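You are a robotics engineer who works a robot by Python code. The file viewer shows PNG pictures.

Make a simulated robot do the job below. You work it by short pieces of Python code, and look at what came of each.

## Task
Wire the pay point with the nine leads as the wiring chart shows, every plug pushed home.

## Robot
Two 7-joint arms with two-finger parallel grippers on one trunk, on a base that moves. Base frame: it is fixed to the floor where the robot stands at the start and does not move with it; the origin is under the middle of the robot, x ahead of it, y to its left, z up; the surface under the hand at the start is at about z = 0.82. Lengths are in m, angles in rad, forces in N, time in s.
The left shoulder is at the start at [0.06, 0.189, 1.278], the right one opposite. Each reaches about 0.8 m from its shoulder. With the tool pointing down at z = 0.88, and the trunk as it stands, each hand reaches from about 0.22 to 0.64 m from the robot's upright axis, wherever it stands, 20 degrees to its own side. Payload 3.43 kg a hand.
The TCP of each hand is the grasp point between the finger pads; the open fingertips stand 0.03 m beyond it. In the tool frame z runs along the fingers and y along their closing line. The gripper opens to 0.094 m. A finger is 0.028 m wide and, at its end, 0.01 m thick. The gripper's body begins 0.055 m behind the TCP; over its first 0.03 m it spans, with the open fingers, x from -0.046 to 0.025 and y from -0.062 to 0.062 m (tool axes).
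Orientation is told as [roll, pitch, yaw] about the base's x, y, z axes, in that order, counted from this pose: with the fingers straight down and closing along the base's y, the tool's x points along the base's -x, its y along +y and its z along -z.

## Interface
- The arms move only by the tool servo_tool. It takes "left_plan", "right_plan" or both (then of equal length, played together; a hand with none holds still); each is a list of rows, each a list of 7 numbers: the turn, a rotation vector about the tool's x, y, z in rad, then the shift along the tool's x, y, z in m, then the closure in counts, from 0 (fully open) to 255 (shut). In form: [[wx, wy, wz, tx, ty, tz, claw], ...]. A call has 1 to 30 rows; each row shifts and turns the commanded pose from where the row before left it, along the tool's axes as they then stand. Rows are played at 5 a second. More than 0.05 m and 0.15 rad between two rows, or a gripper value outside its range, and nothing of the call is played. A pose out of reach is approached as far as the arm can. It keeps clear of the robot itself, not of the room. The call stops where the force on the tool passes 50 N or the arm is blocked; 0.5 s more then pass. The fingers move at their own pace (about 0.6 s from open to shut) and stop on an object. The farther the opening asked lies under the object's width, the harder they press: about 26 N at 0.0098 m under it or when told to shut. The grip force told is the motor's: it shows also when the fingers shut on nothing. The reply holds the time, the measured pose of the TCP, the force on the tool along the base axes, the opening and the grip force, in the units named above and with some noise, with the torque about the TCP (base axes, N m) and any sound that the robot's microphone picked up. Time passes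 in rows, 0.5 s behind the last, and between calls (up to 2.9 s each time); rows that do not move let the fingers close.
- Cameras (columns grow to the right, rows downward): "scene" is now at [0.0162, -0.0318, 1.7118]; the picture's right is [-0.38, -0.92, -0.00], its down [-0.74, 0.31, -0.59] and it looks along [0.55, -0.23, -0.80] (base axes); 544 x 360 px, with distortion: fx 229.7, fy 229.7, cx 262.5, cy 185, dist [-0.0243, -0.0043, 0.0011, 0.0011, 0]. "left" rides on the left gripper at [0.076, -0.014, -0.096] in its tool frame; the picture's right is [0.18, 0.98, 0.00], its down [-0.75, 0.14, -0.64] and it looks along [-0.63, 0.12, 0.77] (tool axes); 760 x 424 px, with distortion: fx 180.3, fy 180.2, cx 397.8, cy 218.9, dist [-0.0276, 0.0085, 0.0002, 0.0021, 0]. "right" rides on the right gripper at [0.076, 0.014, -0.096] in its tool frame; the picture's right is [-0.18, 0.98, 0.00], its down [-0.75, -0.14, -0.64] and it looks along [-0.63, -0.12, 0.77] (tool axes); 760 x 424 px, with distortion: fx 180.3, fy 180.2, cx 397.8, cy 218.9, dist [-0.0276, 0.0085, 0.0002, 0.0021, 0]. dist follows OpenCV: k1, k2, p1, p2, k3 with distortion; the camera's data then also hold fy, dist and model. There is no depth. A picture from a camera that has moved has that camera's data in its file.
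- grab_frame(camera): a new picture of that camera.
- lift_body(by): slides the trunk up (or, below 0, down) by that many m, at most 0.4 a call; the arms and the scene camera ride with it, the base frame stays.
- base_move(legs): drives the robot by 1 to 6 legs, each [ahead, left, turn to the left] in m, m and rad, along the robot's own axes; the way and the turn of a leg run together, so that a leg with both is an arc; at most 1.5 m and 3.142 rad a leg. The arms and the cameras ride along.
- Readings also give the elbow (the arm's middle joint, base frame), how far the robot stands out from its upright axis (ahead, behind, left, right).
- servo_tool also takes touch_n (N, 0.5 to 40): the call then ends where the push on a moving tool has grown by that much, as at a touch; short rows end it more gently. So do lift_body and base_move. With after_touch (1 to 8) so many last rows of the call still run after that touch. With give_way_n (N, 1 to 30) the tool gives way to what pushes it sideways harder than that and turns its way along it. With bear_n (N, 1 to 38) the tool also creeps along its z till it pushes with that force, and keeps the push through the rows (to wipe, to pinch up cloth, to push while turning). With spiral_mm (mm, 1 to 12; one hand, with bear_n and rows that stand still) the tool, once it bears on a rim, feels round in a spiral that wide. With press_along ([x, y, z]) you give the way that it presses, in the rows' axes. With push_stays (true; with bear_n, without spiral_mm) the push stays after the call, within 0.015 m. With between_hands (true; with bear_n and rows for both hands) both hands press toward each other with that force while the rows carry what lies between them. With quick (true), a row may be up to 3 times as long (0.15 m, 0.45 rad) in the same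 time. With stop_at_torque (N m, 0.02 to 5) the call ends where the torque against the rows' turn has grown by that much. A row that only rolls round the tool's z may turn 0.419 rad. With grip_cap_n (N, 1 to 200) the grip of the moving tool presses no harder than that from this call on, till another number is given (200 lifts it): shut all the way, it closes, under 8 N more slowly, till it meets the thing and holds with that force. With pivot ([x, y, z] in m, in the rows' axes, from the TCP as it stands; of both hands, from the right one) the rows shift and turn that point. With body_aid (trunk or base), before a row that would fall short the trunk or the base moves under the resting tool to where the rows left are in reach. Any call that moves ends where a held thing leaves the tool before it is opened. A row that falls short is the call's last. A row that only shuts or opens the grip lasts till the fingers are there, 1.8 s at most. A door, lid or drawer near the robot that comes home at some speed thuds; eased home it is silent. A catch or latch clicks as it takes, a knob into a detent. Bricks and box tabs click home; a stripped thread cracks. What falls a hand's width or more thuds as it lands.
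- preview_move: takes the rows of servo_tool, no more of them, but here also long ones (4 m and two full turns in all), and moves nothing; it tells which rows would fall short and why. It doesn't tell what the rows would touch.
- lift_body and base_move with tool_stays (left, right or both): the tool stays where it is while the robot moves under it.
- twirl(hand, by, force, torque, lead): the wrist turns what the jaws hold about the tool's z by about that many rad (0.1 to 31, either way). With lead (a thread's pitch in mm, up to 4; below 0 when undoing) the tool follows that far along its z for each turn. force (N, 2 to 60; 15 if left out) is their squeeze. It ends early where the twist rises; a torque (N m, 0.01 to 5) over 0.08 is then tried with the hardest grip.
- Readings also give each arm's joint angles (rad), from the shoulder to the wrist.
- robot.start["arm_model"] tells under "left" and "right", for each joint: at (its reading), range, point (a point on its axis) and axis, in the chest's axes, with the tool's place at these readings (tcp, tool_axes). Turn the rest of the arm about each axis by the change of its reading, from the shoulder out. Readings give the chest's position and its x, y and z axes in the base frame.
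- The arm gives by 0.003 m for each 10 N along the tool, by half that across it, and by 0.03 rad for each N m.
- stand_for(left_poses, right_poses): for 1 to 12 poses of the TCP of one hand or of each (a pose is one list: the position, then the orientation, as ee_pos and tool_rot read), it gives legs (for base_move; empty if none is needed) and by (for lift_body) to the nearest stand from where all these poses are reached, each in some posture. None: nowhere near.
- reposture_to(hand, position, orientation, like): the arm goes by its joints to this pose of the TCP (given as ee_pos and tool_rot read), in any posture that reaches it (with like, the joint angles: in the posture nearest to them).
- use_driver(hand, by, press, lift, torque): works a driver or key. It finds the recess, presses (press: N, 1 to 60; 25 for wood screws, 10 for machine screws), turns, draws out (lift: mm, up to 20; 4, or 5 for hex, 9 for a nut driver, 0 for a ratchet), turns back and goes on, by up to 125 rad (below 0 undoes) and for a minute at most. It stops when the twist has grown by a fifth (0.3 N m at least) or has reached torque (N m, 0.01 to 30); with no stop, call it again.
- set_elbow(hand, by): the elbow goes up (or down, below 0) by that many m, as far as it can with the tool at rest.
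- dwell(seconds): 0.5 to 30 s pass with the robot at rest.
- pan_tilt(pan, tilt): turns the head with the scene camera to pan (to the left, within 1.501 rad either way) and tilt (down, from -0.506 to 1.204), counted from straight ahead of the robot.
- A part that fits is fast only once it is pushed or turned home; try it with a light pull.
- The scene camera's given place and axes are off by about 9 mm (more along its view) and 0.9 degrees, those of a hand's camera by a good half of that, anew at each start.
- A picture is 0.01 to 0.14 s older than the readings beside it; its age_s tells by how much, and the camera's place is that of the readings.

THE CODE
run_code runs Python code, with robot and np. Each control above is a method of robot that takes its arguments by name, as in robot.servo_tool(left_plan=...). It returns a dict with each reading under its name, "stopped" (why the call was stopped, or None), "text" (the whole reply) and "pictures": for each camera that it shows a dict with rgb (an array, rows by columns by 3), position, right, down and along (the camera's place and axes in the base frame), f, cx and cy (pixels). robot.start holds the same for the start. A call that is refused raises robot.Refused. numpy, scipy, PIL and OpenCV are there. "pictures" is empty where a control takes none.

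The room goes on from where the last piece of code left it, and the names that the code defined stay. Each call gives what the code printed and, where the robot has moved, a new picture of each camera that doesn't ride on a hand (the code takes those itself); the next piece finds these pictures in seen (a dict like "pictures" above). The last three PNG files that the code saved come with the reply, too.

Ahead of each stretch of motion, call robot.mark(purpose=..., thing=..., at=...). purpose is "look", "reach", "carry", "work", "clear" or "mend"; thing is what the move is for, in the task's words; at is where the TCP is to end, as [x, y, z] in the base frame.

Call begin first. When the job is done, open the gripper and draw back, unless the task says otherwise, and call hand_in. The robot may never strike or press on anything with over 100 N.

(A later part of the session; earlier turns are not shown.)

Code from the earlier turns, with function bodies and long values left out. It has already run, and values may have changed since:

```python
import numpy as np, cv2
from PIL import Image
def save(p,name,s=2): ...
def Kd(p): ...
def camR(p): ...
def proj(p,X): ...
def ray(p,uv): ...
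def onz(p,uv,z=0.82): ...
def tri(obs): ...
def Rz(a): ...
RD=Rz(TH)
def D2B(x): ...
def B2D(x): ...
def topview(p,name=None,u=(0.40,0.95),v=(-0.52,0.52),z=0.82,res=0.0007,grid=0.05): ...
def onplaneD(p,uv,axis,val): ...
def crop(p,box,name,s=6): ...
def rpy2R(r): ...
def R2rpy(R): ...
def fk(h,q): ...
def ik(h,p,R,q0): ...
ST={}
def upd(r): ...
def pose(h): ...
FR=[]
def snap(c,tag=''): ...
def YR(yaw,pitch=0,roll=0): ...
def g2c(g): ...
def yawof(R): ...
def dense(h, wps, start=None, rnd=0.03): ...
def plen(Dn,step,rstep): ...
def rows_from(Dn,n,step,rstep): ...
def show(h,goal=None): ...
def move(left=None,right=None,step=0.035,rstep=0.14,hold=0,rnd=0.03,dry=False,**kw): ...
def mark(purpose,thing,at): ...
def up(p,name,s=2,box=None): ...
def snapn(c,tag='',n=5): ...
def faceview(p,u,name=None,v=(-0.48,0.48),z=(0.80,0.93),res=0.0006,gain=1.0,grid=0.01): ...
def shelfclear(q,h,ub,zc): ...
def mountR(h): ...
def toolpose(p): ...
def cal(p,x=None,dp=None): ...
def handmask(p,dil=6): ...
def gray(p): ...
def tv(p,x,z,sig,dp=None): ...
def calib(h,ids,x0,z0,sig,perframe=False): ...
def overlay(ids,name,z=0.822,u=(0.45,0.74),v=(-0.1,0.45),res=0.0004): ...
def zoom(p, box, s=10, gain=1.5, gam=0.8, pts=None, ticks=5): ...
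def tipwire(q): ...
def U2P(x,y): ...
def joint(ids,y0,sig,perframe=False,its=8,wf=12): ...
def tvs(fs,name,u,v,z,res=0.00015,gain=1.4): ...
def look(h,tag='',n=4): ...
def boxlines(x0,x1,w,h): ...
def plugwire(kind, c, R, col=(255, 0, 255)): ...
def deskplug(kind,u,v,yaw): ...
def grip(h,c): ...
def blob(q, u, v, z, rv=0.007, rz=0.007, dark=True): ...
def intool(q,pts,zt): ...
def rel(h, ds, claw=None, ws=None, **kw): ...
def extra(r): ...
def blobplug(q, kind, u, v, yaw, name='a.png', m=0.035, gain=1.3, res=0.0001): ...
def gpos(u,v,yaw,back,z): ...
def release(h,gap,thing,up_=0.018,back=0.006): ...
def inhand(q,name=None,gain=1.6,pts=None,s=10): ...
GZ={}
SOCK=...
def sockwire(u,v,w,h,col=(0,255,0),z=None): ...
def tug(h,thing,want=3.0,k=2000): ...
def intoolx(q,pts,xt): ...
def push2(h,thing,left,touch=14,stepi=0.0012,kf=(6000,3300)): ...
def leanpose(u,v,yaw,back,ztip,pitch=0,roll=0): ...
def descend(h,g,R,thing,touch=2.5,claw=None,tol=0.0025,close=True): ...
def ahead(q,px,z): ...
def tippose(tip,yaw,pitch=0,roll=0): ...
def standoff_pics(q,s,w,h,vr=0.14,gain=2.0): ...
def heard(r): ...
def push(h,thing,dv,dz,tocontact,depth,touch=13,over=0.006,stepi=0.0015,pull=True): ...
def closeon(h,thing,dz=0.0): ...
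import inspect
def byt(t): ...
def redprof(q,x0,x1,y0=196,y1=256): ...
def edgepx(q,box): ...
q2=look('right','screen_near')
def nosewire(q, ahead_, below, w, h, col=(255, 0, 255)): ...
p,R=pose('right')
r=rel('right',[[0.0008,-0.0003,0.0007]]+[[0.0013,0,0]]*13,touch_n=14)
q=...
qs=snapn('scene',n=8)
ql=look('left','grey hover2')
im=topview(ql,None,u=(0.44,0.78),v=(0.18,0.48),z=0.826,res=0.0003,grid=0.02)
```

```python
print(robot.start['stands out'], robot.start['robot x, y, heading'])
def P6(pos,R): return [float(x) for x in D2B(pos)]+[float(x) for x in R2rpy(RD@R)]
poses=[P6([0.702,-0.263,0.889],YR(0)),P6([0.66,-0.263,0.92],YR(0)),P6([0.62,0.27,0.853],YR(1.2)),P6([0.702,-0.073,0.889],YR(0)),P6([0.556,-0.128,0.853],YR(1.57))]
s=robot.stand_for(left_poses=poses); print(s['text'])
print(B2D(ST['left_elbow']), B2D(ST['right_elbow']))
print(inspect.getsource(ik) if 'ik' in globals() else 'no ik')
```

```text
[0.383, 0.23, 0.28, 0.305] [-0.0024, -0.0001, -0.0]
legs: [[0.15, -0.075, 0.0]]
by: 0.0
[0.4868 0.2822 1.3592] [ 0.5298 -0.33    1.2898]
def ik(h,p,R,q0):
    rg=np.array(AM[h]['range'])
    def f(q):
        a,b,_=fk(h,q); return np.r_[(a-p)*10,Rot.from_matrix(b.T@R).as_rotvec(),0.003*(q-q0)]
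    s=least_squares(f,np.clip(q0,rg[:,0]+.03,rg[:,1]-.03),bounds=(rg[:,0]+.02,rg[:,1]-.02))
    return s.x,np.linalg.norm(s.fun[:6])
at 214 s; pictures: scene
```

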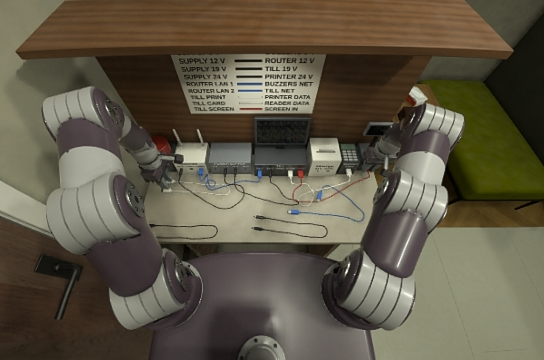

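```python
yw=1.53; gG=gpos(0.653,0.377,yw,0.006,0.8525); cL=g2c(0.0235)
W=[(gG+[0,0,0.03],YR(yw),cL),([0.60,0.385,0.89],YR(1.6),255),([0.47,0.375,0.935],YR(1.7),255),([0.375,0.33,0.97],YR(1.7),255),([0.40,0.17,0.99],YR(1.2),255),([0.45,0.03,0.99],YR(0.7),255)]
move(left=W,step=0.035,rnd=0.03,dry=True)
```

```text
21 rows
left hand would fall short: row 14, 15, 16, 17, 18, 19, 20, 21 (row 14: the arm would meet the robot's body; short by 0.015 m and 0.052 rad; another posture of the arm reaches the last pose; with body_aid the robot looks for a place from which the rows are in reach)
at 214 s; pictures: scene
```

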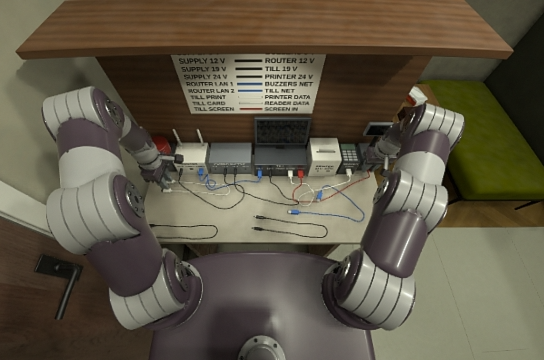

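```python
w0=release('right',0.027,'red plug in SCREEN IN',up_=0.02,back=0.012)
mark('clear','red plug in SCREEN IN',[0.59,-0.35,0.96])
r=move(right=w0+[([0.675,-0.41,0.935],YR(0.05,-0.08),g2c(0.02)),([0.59,-0.35,0.96],YR(0.3),g2c(0.018))],step=0.03,rnd=0.015)
mark('reach','grey lead, near plug',gG)
r=upd(robot.base_move(legs=[[0.0,-0.15,0.0]],tool_stays='left')); extra(r)
print(ST['robot x, y, heading'], B2D(ST['chest position']), ST['stands out'])
ql=look('left','grey hover3'); show('left'); show('right')
blobplug(ql,'usb',0.653,0.377,1.53,'a.png',m=0.04,res=0.00012,gain=1.2)
```

```text
right: p=[ 0.5887 -0.3484  0.9634] rpy=[-0.001  0.003  0.296] F=[0.6 0.2 0.7] M=[ 0.04 -0.01  0.04] gap=0.0176 gf=0.1 err_mm=[-1.3  1.6  3.4]
[0.1265, -0.2106, -0.395] [ 0.2    -0.1476  1.2016] [0.494, 0.263, 0.55, 0.399]
left: p=[0.6359 0.3427 0.9355] rpy=[0.0072 0.0055 1.4419] F=[-0.4  0.2 -1. ] M=[-0.05 -0.   -0.01] gap=0.0229 gf=0.0
right: p=[ 0.5889 -0.4969  0.9638] rpy=[-0.001  0.003  0.296] F=[-0.6 -0.   0.3] M=[-0.01 -0.02  0.02] gap=0.0176 gf=0.0
at 222 s; pictures: scene, a.png
```

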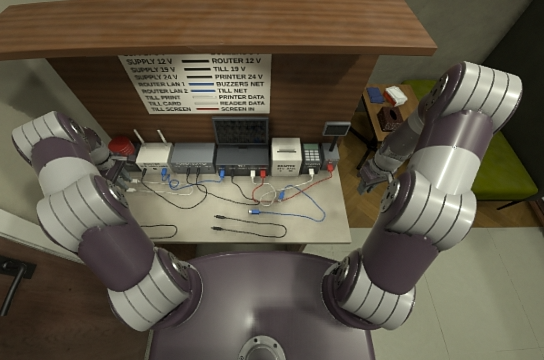

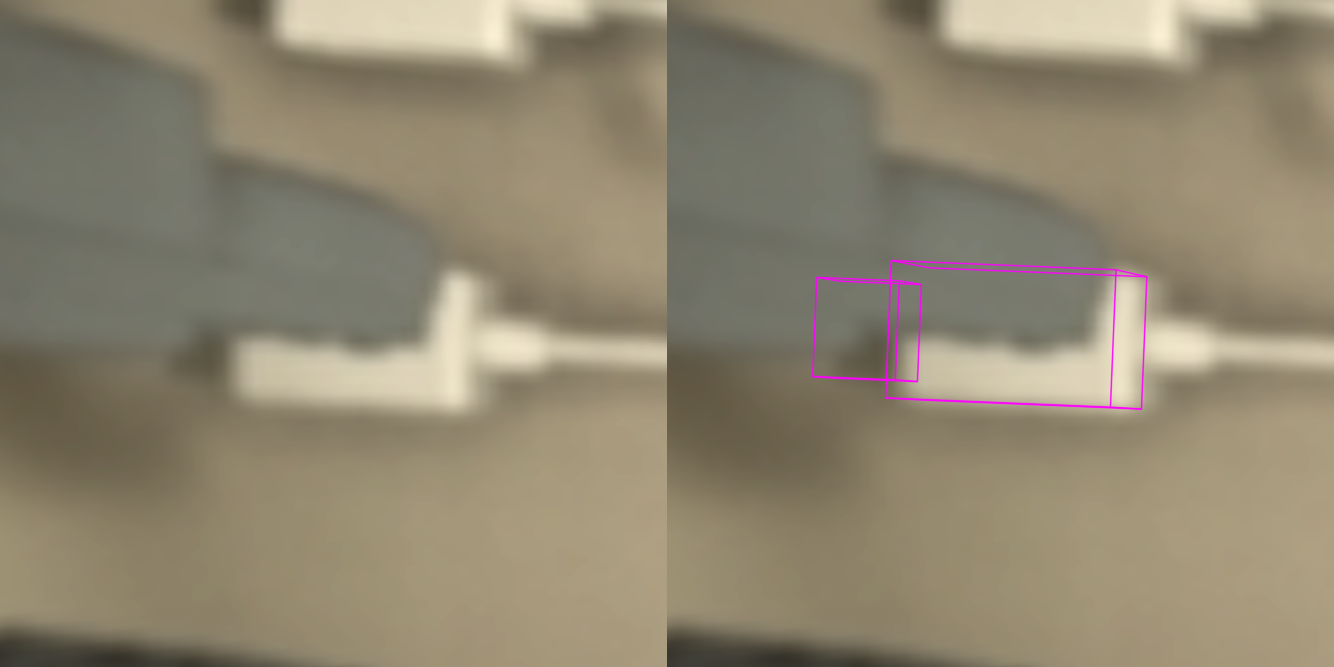

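```python
gG=gpos(0.653,0.3762,1.53,0.006,0.8525)
W=[(gG+[0,0,0.04],YR(1.53),cL),(gG,YR(1.53),cL),([0.60,0.375,0.885],YR(1.6),255),([0.47,0.365,0.93],YR(1.7),255),([0.33,0.345,0.945],YR(1.7),255),([0.25,0.32,0.945],YR(1.7),255)]
move(left=W,step=0.035,rnd=0.003,dry=True)
W2=W+[([0.40,0.26,0.97],YR(1.3),255),([0.55,0.08,0.96],YR(0.6),255),([0.65,-0.073,0.90],YR(0),255)]
move(left=W2,step=0.048,rstep=0.15,rnd=0.003,dry=True)
```

```text
17 rows
every row is in reach
26 rows
every row is in reach
at 222 s; pictures: scene
```

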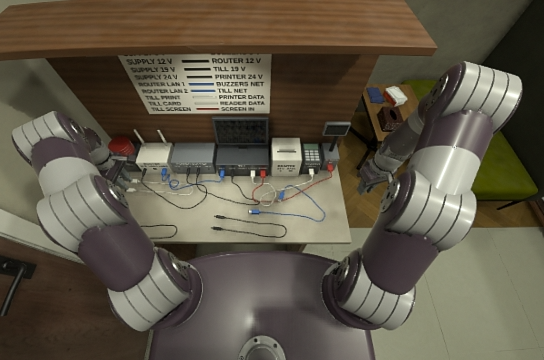

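```python
mark('reach','grey lead, near plug',gG)
r=move(left=[(gG+[0,0,0.04],YR(1.53),cL),(gG+[0,0,0.018],YR(1.53),cL)],step=0.02,rnd=0.012)
ql=look('left','grey near hover'); show('left')
blobplug(ql,'usb',0.653,0.3762,1.53,'a.png',m=0.03,res=0.0001,gain=1.4)
```

```text
left: p=[0.6549 0.3733 0.8692] rpy=[0.001 0.004 1.525] F=[0.7 0.1 0.4] M=[ 0.    0.   -0.01] gap=0.0229 gf=0.1 err_mm=[ 2.1  3.  -1.3]
left: p=[0.6518 0.3724 0.8671] rpy=[0.002  0.0057 1.5277] F=[0.7 0.1 0.4] M=[ 0.    0.   -0.01] gap=0.0229 gf=0.1
at 223 s; pictures: scene, a.png
```

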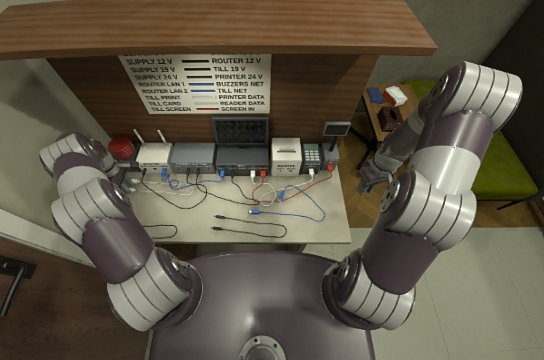

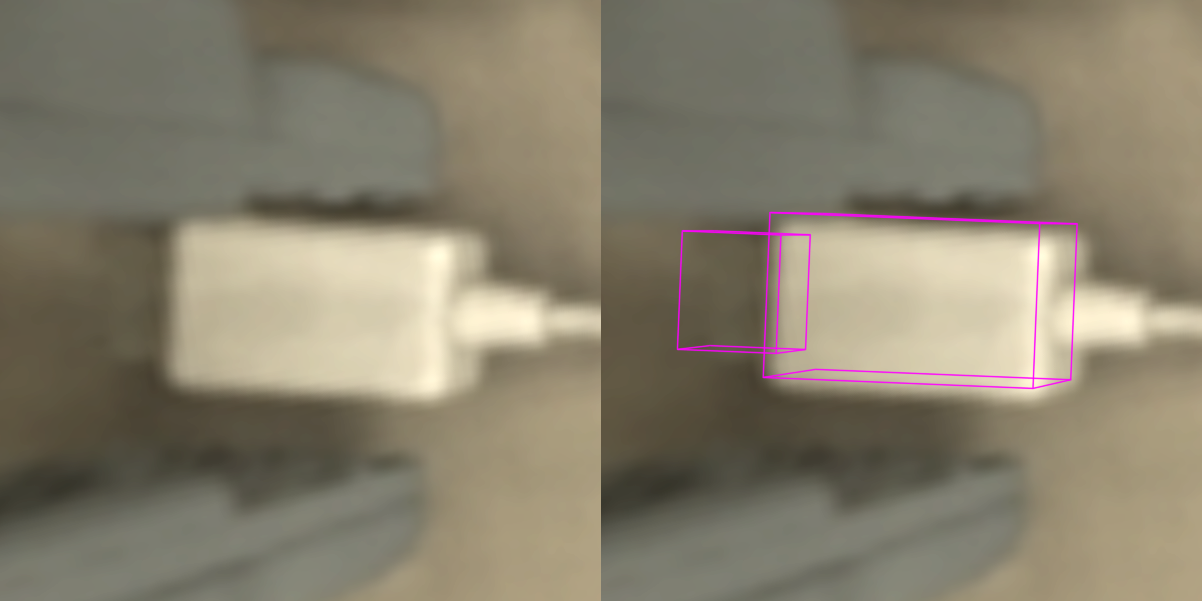

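```python
q0,q1=descend('left',np.array([0.6518,0.3699,0.8515]),YR(1.525),'grey lead, near plug')
Image.fromarray(np.hstack([inhand(q0,gain=1.3),inhand(q1,gain=1.3)])).save('a.png')
print(ahead(q1,[(366,208)],0.828))
```

```text
left: p=[0.653  0.3699 0.8519] rpy=[ 0.002 -0.003  1.526] F=[ 0.3 -0.7  0.9] M=[-0.01 -0.06  0.01] gap=0.0229 gf=0.0 err_mm=[ 1.2 -0.   0.4]
left: p=[0.6523 0.37   0.8528] rpy=[ 0.0031 -0.0035  1.527 ] F=[ 0.3 -0.7  0.9] M=[-0.01 -0.06  0.01] gap=0.0229 gf=0.0
left: p=[0.6533 0.3711 0.8543] rpy=[-0.001 -0.002  1.525] F=[-0.6  0.3 -1.3] M=[ 0.03 -0.01  0.02] gap=0.0157 gf=26.5
left: p=[0.6524 0.3693 0.8535] rpy=[-0.0011 -0.0067  1.5255] F=[-0.6  0.3 -1.3] M=[ 0.03 -0.01  0.02] gap=0.0157 gf=26.5
grasp z 0.853126409685738 goal 0.8515
[[ 0.0207  0.0025 -0.0255]]
at 226 s; pictures: scene, a.png
```

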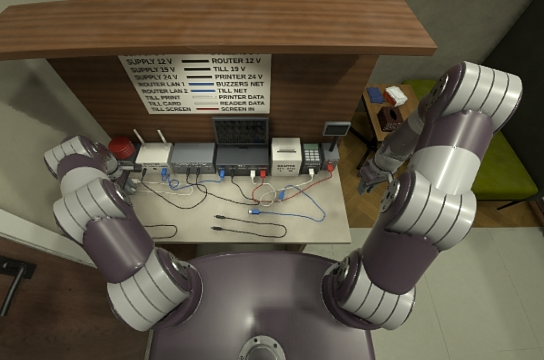

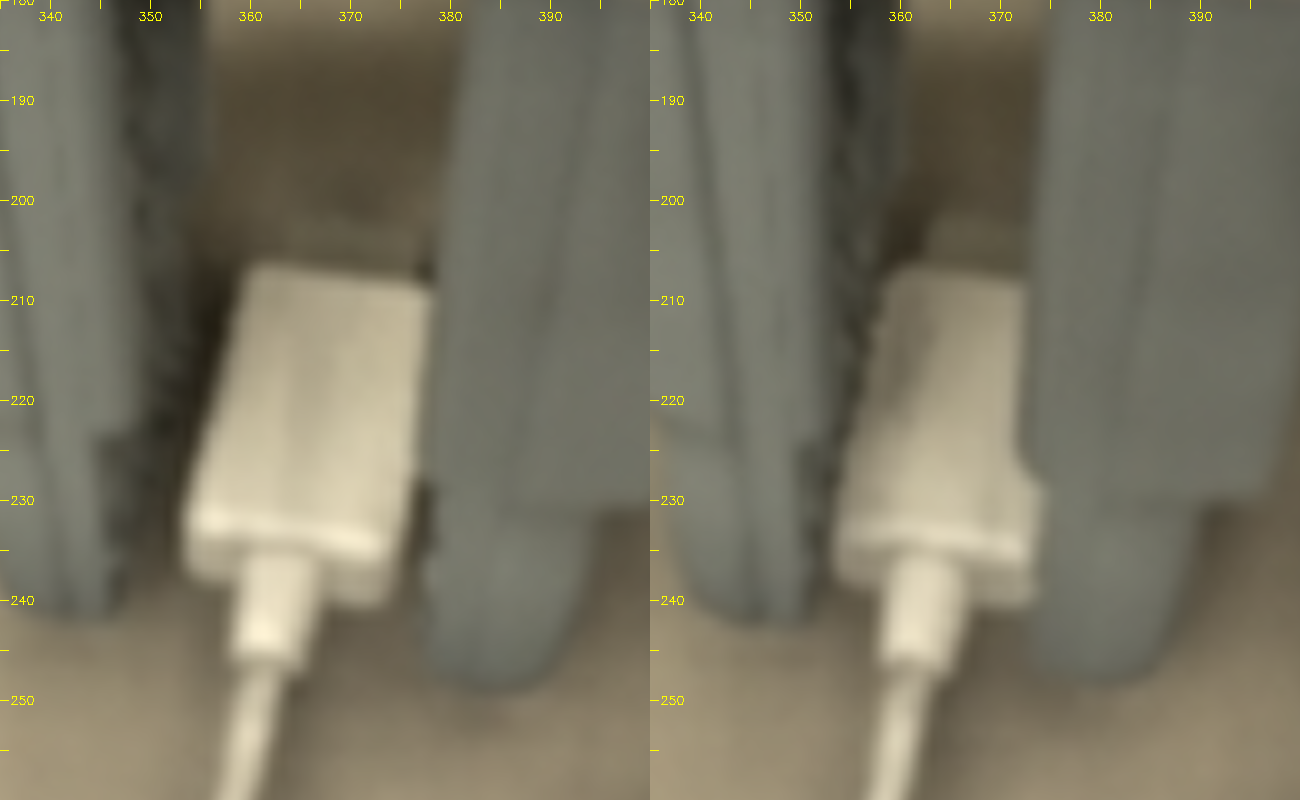

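```python
p,R=pose('left')
mark('carry','grey lead: out from under the other leads, on the way to TILL PRINT',[0.31,0.34,0.945])
r=move(left=[(p+[-0.01,0.003,0.022],YR(1.55),255),([0.585,0.378,0.895],YR(1.7),255),([0.47,0.365,0.93],YR(1.9),255),([0.31,0.34,0.945],YR(1.9),255)],step=0.022,rnd=0.02)
ql=look('left','grey pulled'); show('left'); print(B2D(ST['left_elbow']))
up(ql,'a.png')
qs=snapn('scene',n=6)
im=topview(qs,None,u=(0.40,0.78),v=(0.0,0.48),z=0.825,res=0.0004,grid=0.02); Image.fromarray(np.clip(im*1.4,0,255).astype(np.uint8)).save('b.png')
```

```text
left: p=[0.3094 0.3397 0.9457] rpy=[0.    0.005 1.9  ] F=[-0.8 -0.4  0.2] M=[-0.02 -0.03  0.01] gap=0.0156 gf=26.1 err_mm=[-0.6 -0.3  0.7]
left: p=[0.3098 0.339  0.9457] rpy=[0.0012 0.0049 1.9008] F=[-0.8 -0.4  0.2] M=[-0.02 -0.03  0.01] gap=0.0156 gf=26.1
[0.2898 0.2379 1.4003]
at 230 s; pictures: scene, a.png, b.png
```

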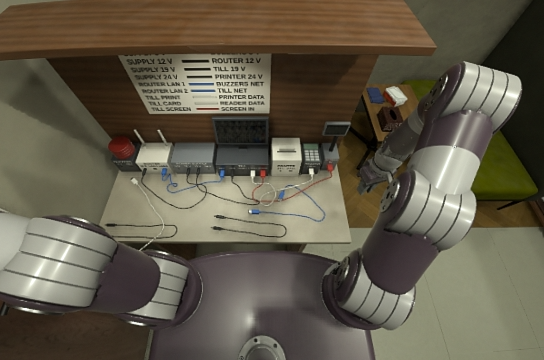

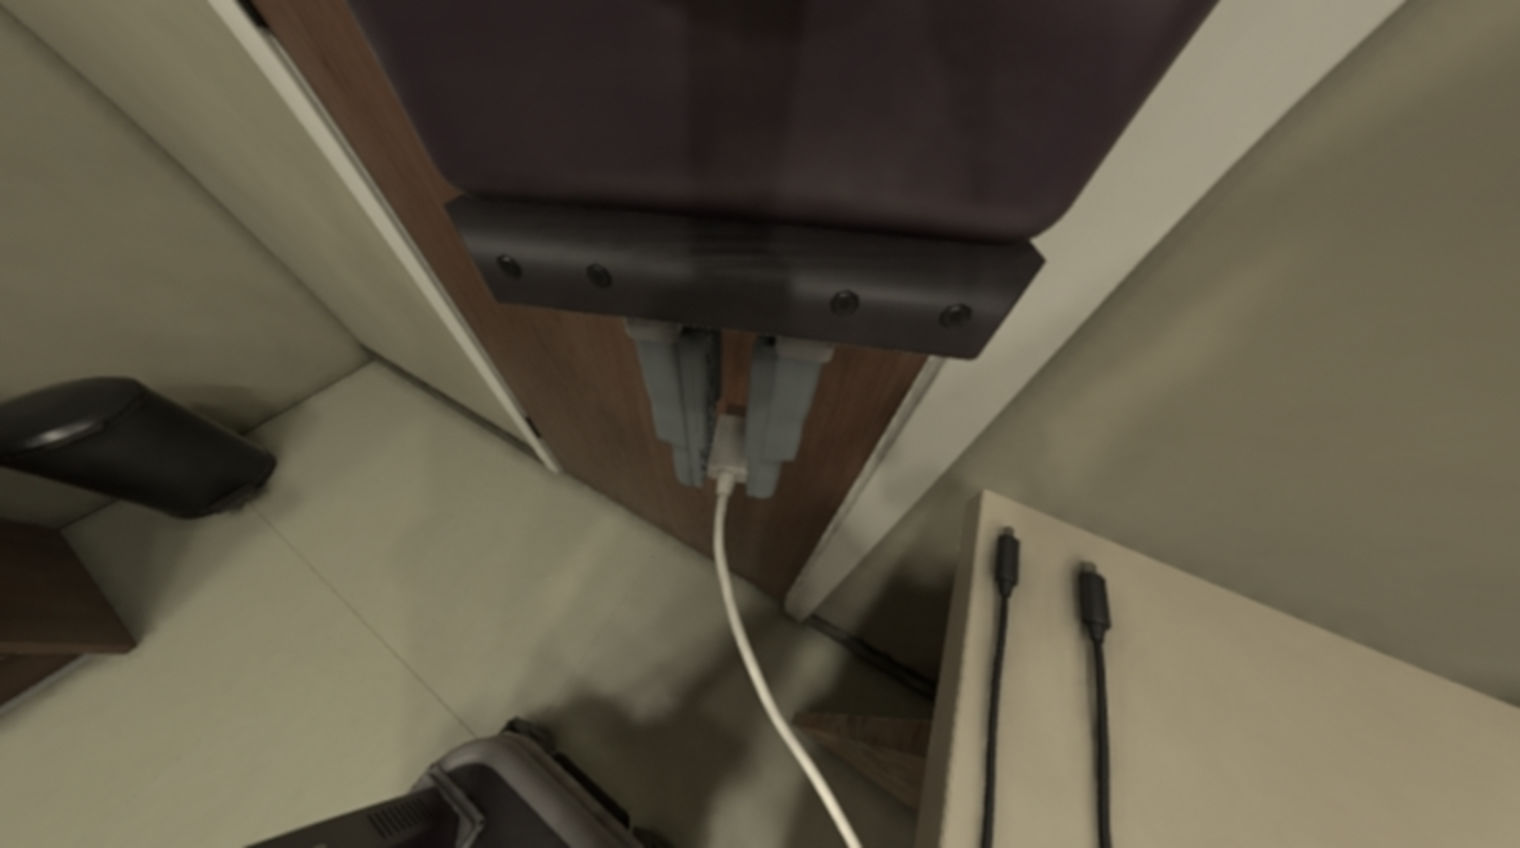

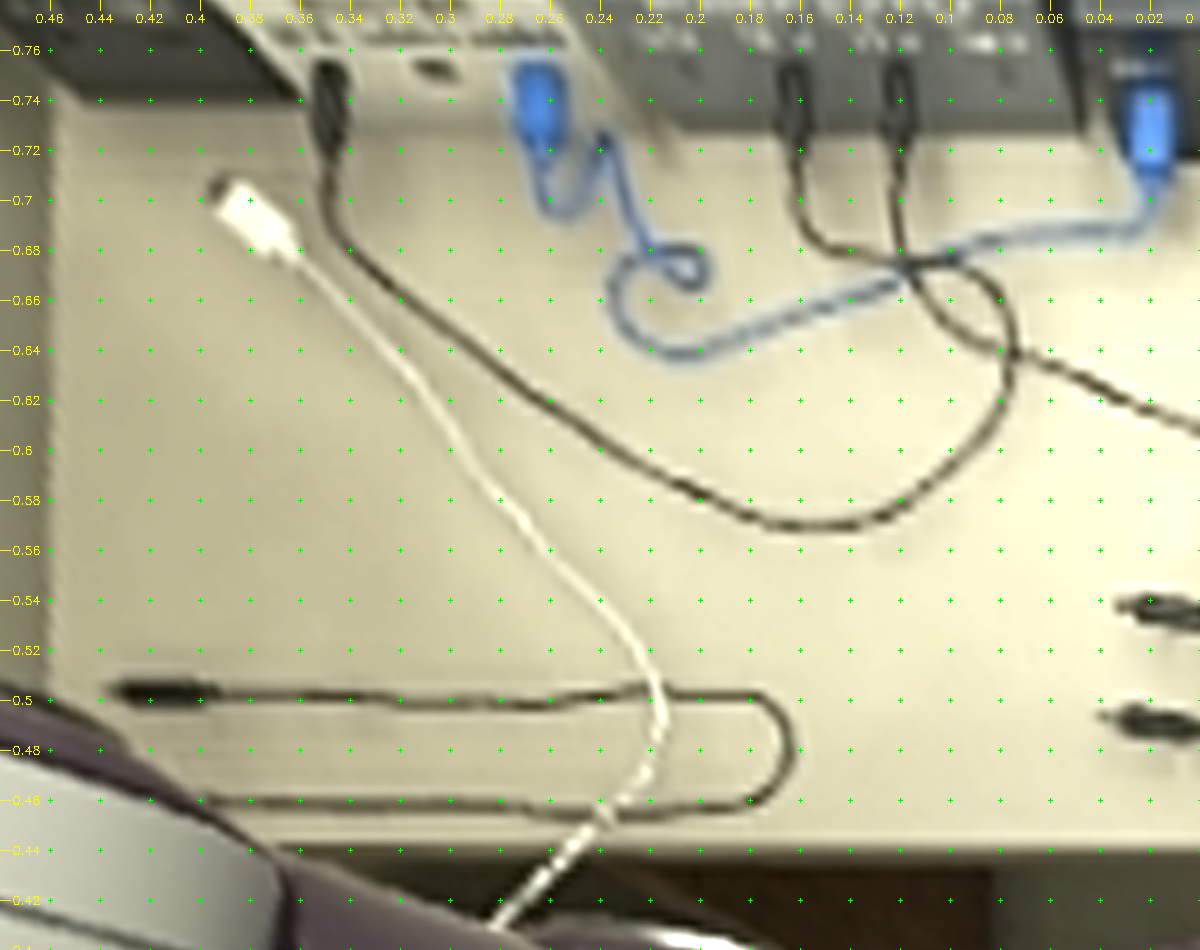

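```python
u,v=SOCK['tprint']; Tz=GZ['left']+0.0368; T=np.array([u-0.039,v+0.0003,Tz])
mark('carry','grey lead to TILL PRINT',T)
r=move(left=[([0.41,0.26,1.01],YR(1.5),255),([0.51,0.04,1.0],YR(0.75),255),([0.62,-0.066,0.93],YR(0.08),255),([T[0]-0.012,T[1],Tz+0.003],YR(0),255),(T,YR(0),255)],step=0.028,rnd=0.02)
q=look('left','tprint_standoff'); show('left')
standoff_pics(q,'tprint',0.0125,0.005,vr=0.13,gain=2.0)
```

```text
left: p=[ 0.6803 -0.0721  0.8858] rpy=[0.007 0.001 0.004] F=[-0.3 -0.6  0.6] M=[ 0.01 -0.01  0.  ] gap=0.0157 gf=26.6 err_mm=[ 1.3  0.6 -4.1]
left: p=[ 0.6792 -0.0726  0.8883] rpy=[ 0.0071 -0.0024  0.0039] F=[-0.3 -0.6  0.6] M=[ 0.01 -0.01  0.  ] gap=0.0157 gf=26.6
at 236 s; pictures: scene, a.png, b.png, c.png
```

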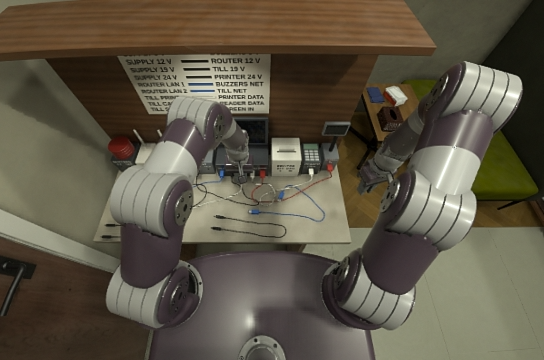

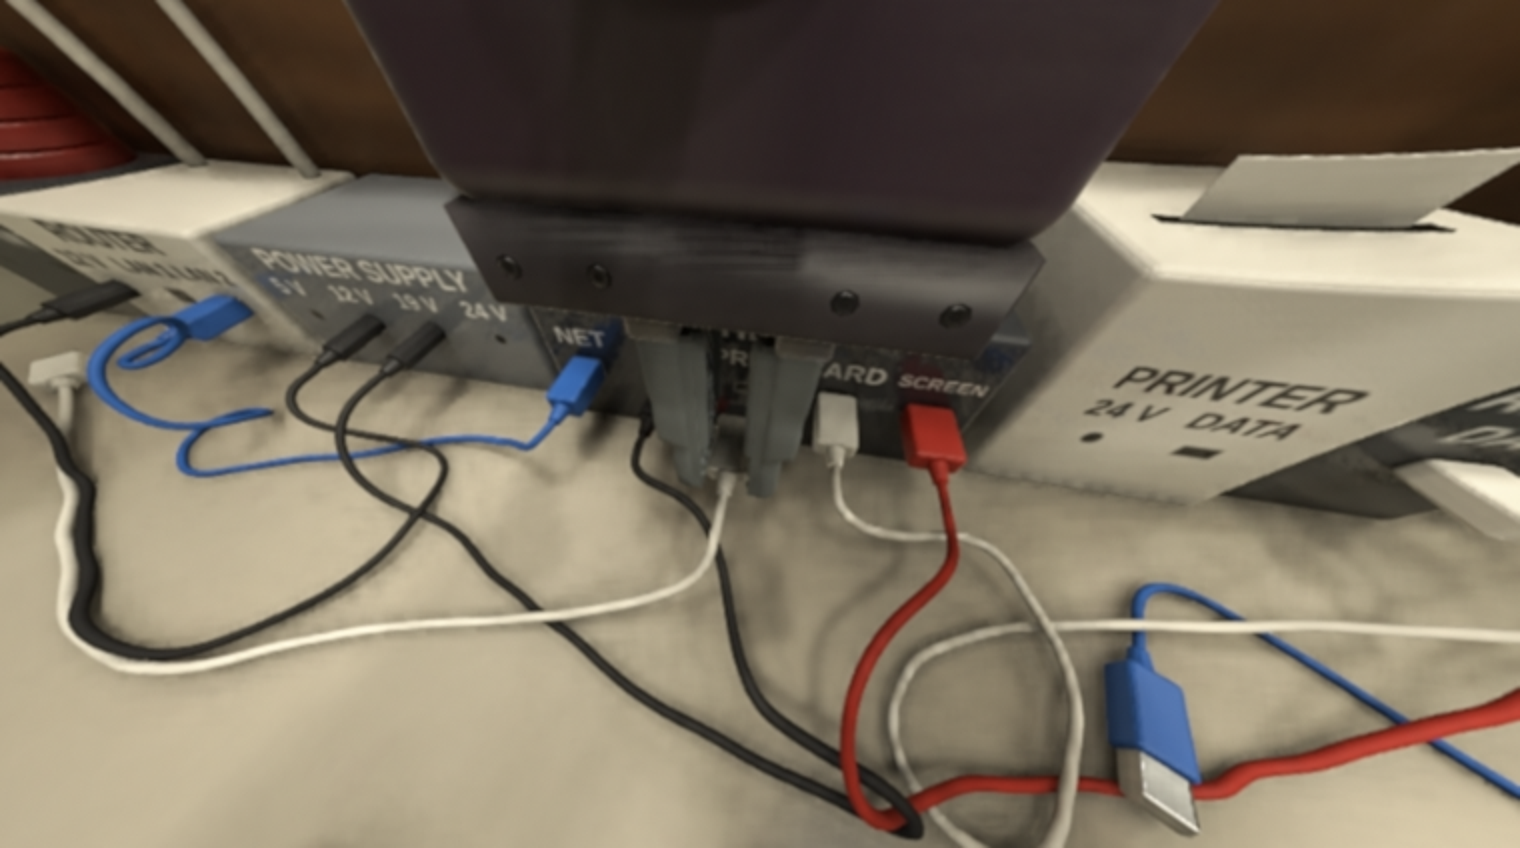

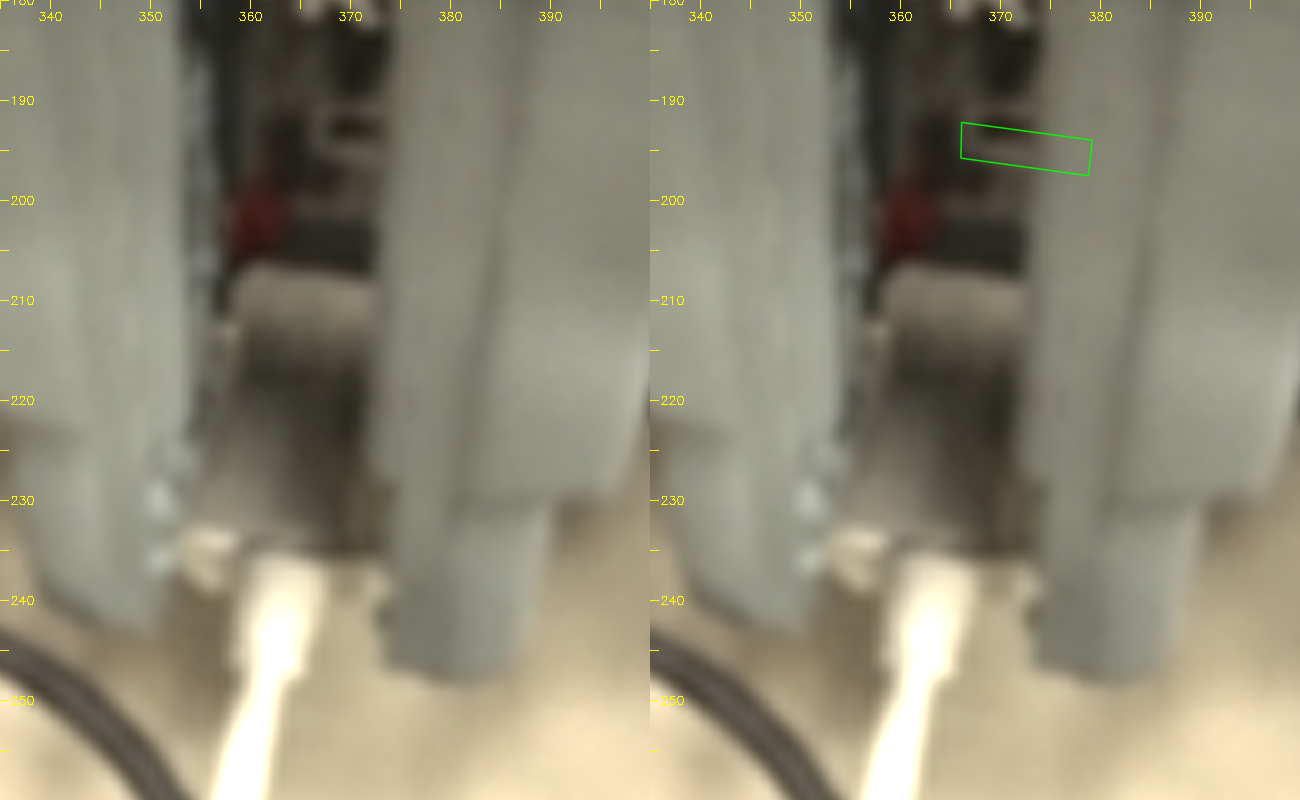

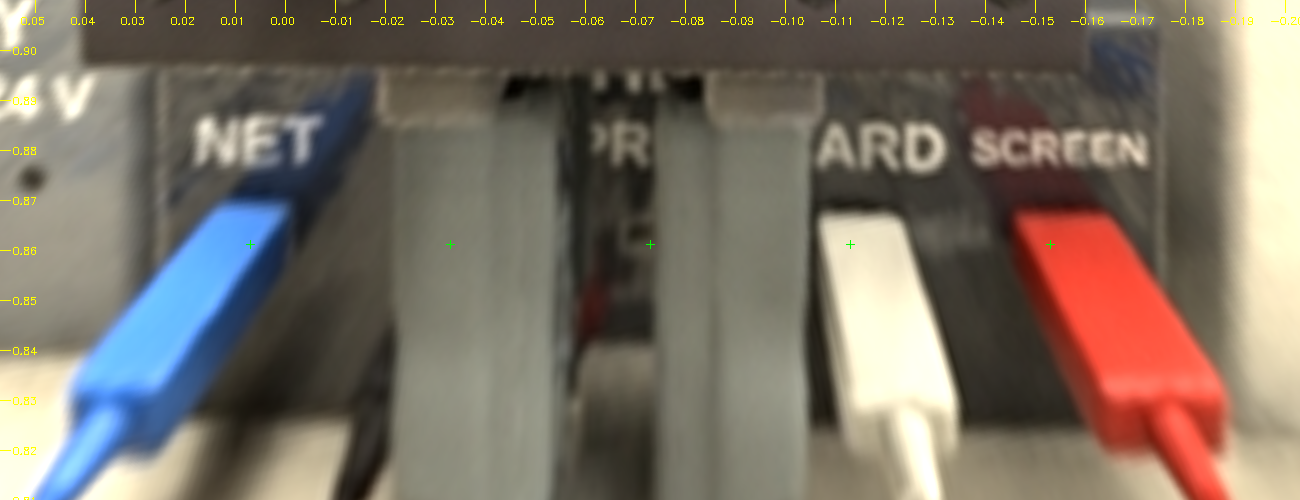

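```python
q=push('left','grey plug in TILL PRINT',-0.0013,0.0036,0.008,0.0105,touch=14)
up(q,'a.png'); Image.fromarray(zoom(q,(345,185,385,245),s=16,gain=2.4,gam=0.9)).save('b.png')
qs=snapn('scene',n=6)
```

```text
>> stopped in row 11 (left hand): the force on the tool changed by as much as was asked; the commanded pose now lies on the row's line, as far along as the tool got | stopped in row 11 (left hand): the force on the tool changed by as much as was asked; the commanded pose now lies on the row's line, as far along as the tool got
left: p=[ 0.6913 -0.0709  0.8903] rpy=[0.012 0.018 0.005] F=[-2.4  0.8 -0.4] M=[0.   0.1  0.02] gap=0.0156 gf=25.7
went [12.1  1.7  2. ] of 18.5
left: p=[ 0.6882 -0.0716  0.8904] rpy=[0.0088 0.015  0.0064] F=[-2.4  0.8 -0.4] M=[0.   0.1  0.02] gap=0.0156 gf=25.7
at 239 s; pictures: scene, a.png, b.png
```

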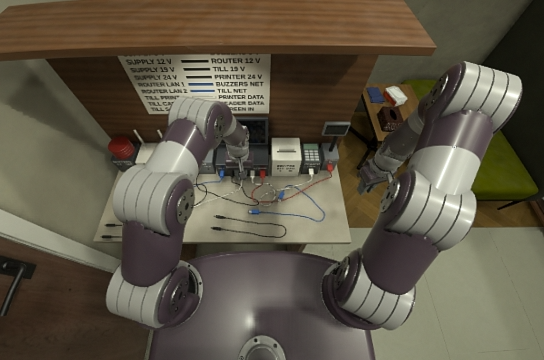

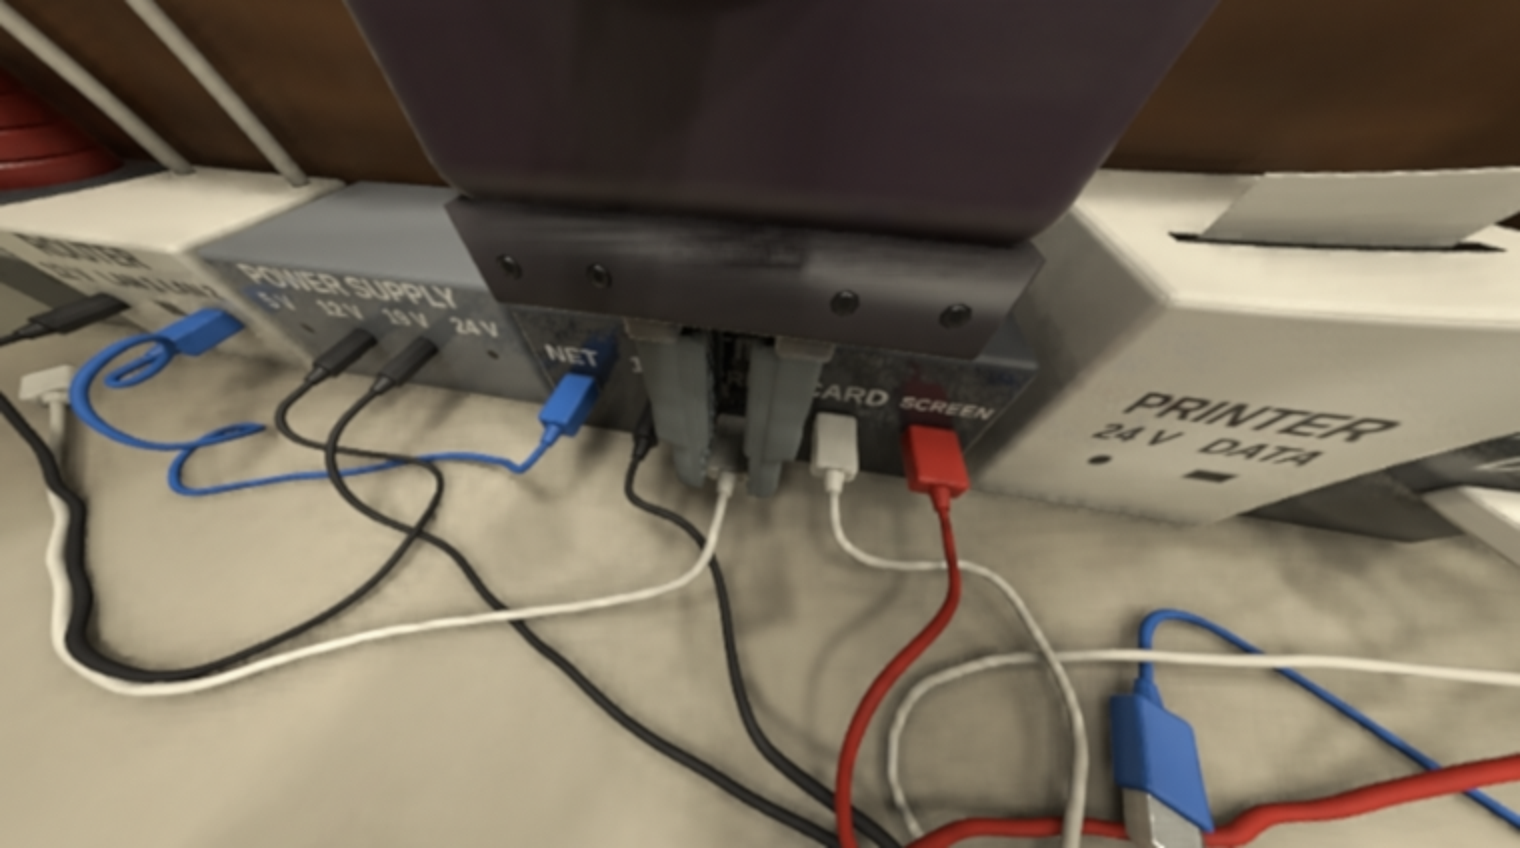

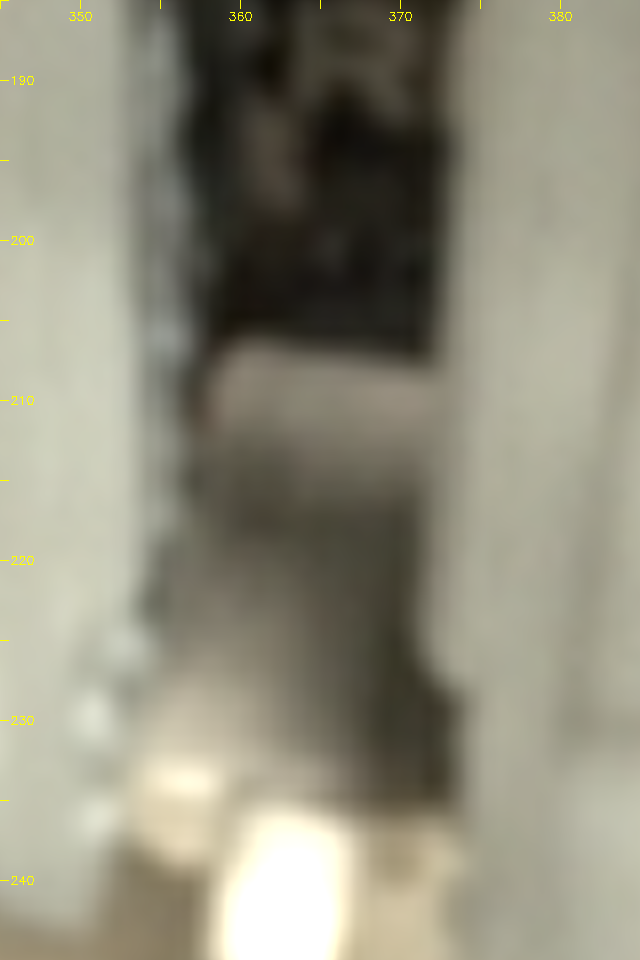

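```python
q=look('left','tprint mouth',n=14); show('left')
qa=byt('tprint_standoff'); qref=cal(FR[26])
def reg(qa,qb,u,vr,zr,res=0.0002):
    # shift of qb's face view against qa's (v,z)
    A=faceview(qa,u,None,v=vr,z=zr,res=res,grid=0).mean(2).astype(np.float32)
    m=0.005; B=faceview(qb,u,None,v=(vr[0]-m,vr[1]+m),z=(zr[0]-m,zr[1]+m),res=res,grid=0).mean(2).astype(np.float32)
    c=cv2.matchTemplate(B,A,cv2.TM_CCOEFF_NORMED); i,j=np.unravel_index(c.argmax(),c.shape)
    return round(-(j*res-m)*1000,1), round(-(i*res-m)*1000,1), round(float(c.max()),2)
for qq in (qa,q):
    print(qq['tag'],np.round(B2D(qq['T']),4),reg(qref,qq,0.718,(-0.173,-0.136),(0.872,0.885)),reg(qref,qq,0.718,(-0.132,-0.108),(0.872,0.885)),reg(cal(FR[72]),qq,0.718,(-0.006,0.021),(0.873,0.886)))
a=zoom(q,(352,183,382,215),s=22,gain=5,gam=1.0); b=zoom(qa,(352,183,382,215),s=22,gain=3.5,gam=1.0)
Image.fromarray(np.hstack([b,a])).save('a.png')
```

```text
left: p=[ 0.6882 -0.0716  0.8904] rpy=[0.0088 0.015  0.0064] F=[-2.4  0.8 -0.4] M=[0.   0.1  0.02] gap=0.0156 gf=25.7
tprint_standoff [ 0.6792 -0.0726  0.8883] (np.float64(-0.8), np.float64(2.2), 0.9) (np.float64(-0.8), np.float64(2.0), 0.94) (np.float64(-1.6), np.float64(1.8), 0.96)
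tprint mouth [ 0.6882 -0.0716  0.8904] (np.float64(-0.6), np.float64(-0.0), 0.92) (np.float64(-0.2), np.float64(-0.0), 0.93) (np.float64(0.4), np.float64(-0.4), 0.96)
at 239 s; pictures: a.png
```

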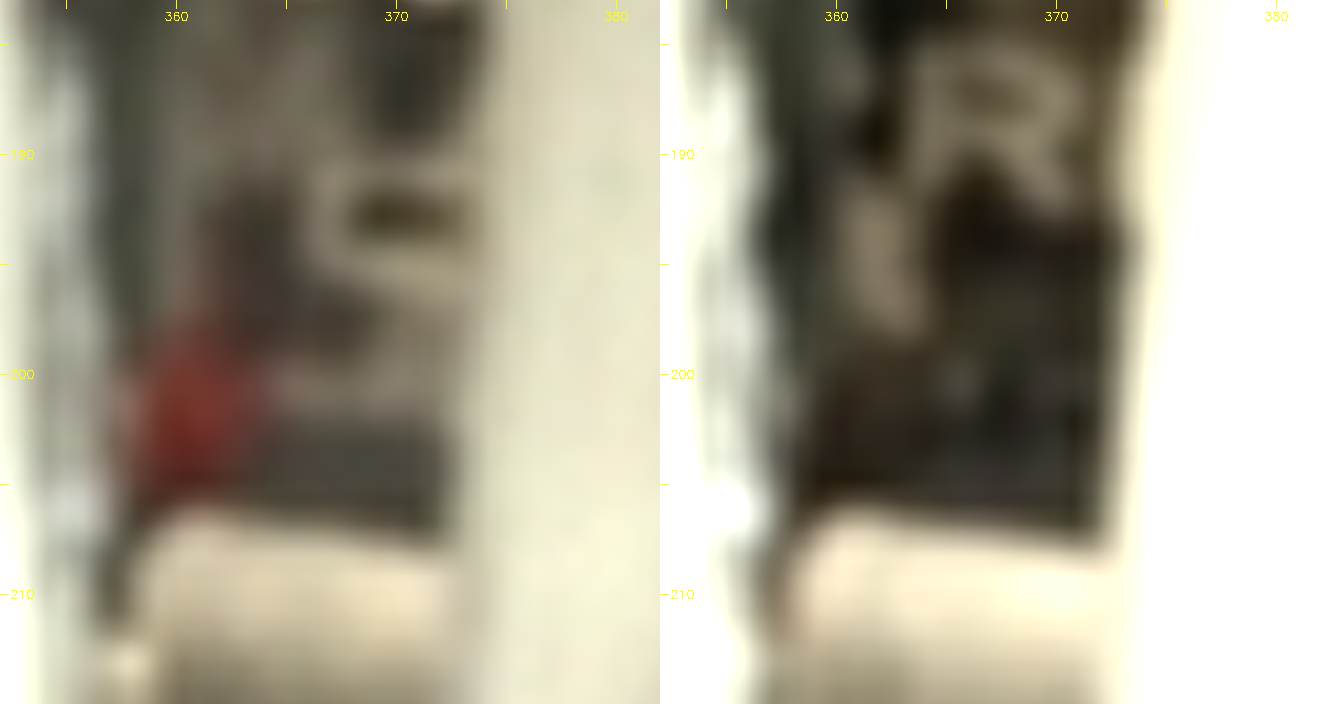

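```python
def toolwire(q,qg,ahead_,zaxis,w,h,col=(255,0,255),lat=0.0):
    # nose tip outline fixed in the tool, from the grasp frame qg (plug level, axis height zaxis)
    Tg=B2D(qg['T']); Rg_=RD.T@qg['R']; y=yawof(Rg_); f=np.array([np.cos(y),np.sin(y),0]); l=np.array([-np.sin(y),np.cos(y),0])
    c=Tg+f*ahead_+l*lat; c[2]=zaxis
    pts=np.array([c+l*a*w/2+[0,0,b*h/2] for a,b in[(1,1),(-1,1),(-1,-1),(1,-1),(1,1)]])
    loc=(pts-Tg)@Rg_
    return [(q['T']+loc@q['R'].T,col)]
qg=byt('grey lead, near plug grip')
W_=lambda qq:toolwire(qq,qg,0.0307,0.824,0.012,0.0045)+toolwire(qq,qg,0.0207,0.824,0.0165,0.008,(0,255,255))
a=zoom(q,(352,183,382,215),s=18,gain=5,gam=1.0,pts=W_(q)+sockwire(0.718,-0.0744,0.0125,0.005,z=0.8613))
b=zoom(qa,(352,183,382,215),s=18,gain=3.5,gam=1.0,pts=W_(qa)+sockwire(0.718,-0.075,0.0125,0.005,z=0.8634))
c=zoom(qg,(352,183,382,215),s=18,gain=2.2,gam=1.0,pts=W_(qg))
Image.fromarray(np.hstack([c,b,a])).save('a.png')
```

```text
at 239 s; pictures: a.png
```

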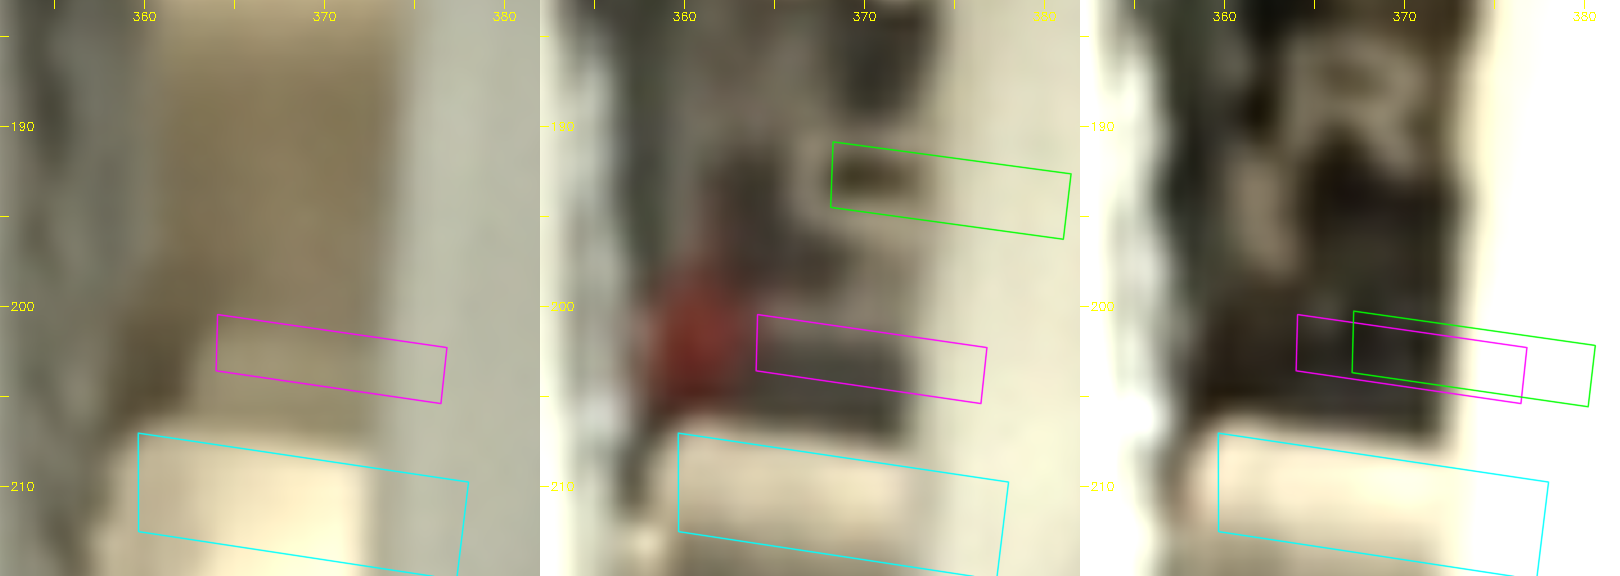

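```python
p,R=pose('left'); mark('work','grey plug in TILL PRINT',p+[0.01,-0.003,0.0004])
r=rel('left',[[-0.0016,-0.0008,0.0002],[0,-0.0021,0.0002]])
q=look('left','tprint near',n=10); show('left')
dv_,dz_,c_=reg(qref,q,0.718,(-0.132,-0.108),(0.872,0.885)); print(dv_,dz_,c_)
a=zoom(q,(352,183,382,215),s=22,gain=4.5,gam=1.0); b=zoom(q,(352,183,382,215),s=22,gain=4.5,gam=1.0,pts=W_(q)+sockwire(0.718,-0.0742+dv_/1000,0.0125,0.005,z=0.8613+dz_/1000))
Image.fromarray(np.hstack([a,b])).save('a.png')
```

```text
left: p=[ 0.6905 -0.0751  0.8913] rpy=[0.004 0.001 0.006] F=[-0.4 -0.1 -0.7] M=[-0.01 -0.    0.02] gap=0.0156 gf=26.1
left: p=[ 0.6889 -0.0759  0.8918] rpy=[ 0.004  -0.0006  0.0043] F=[-0.4 -0.1 -0.7] M=[-0.01 -0.    0.02] gap=0.0156 gf=26.1
-1.0 0.2 0.95
at 240 s; pictures: scene, a.png
```

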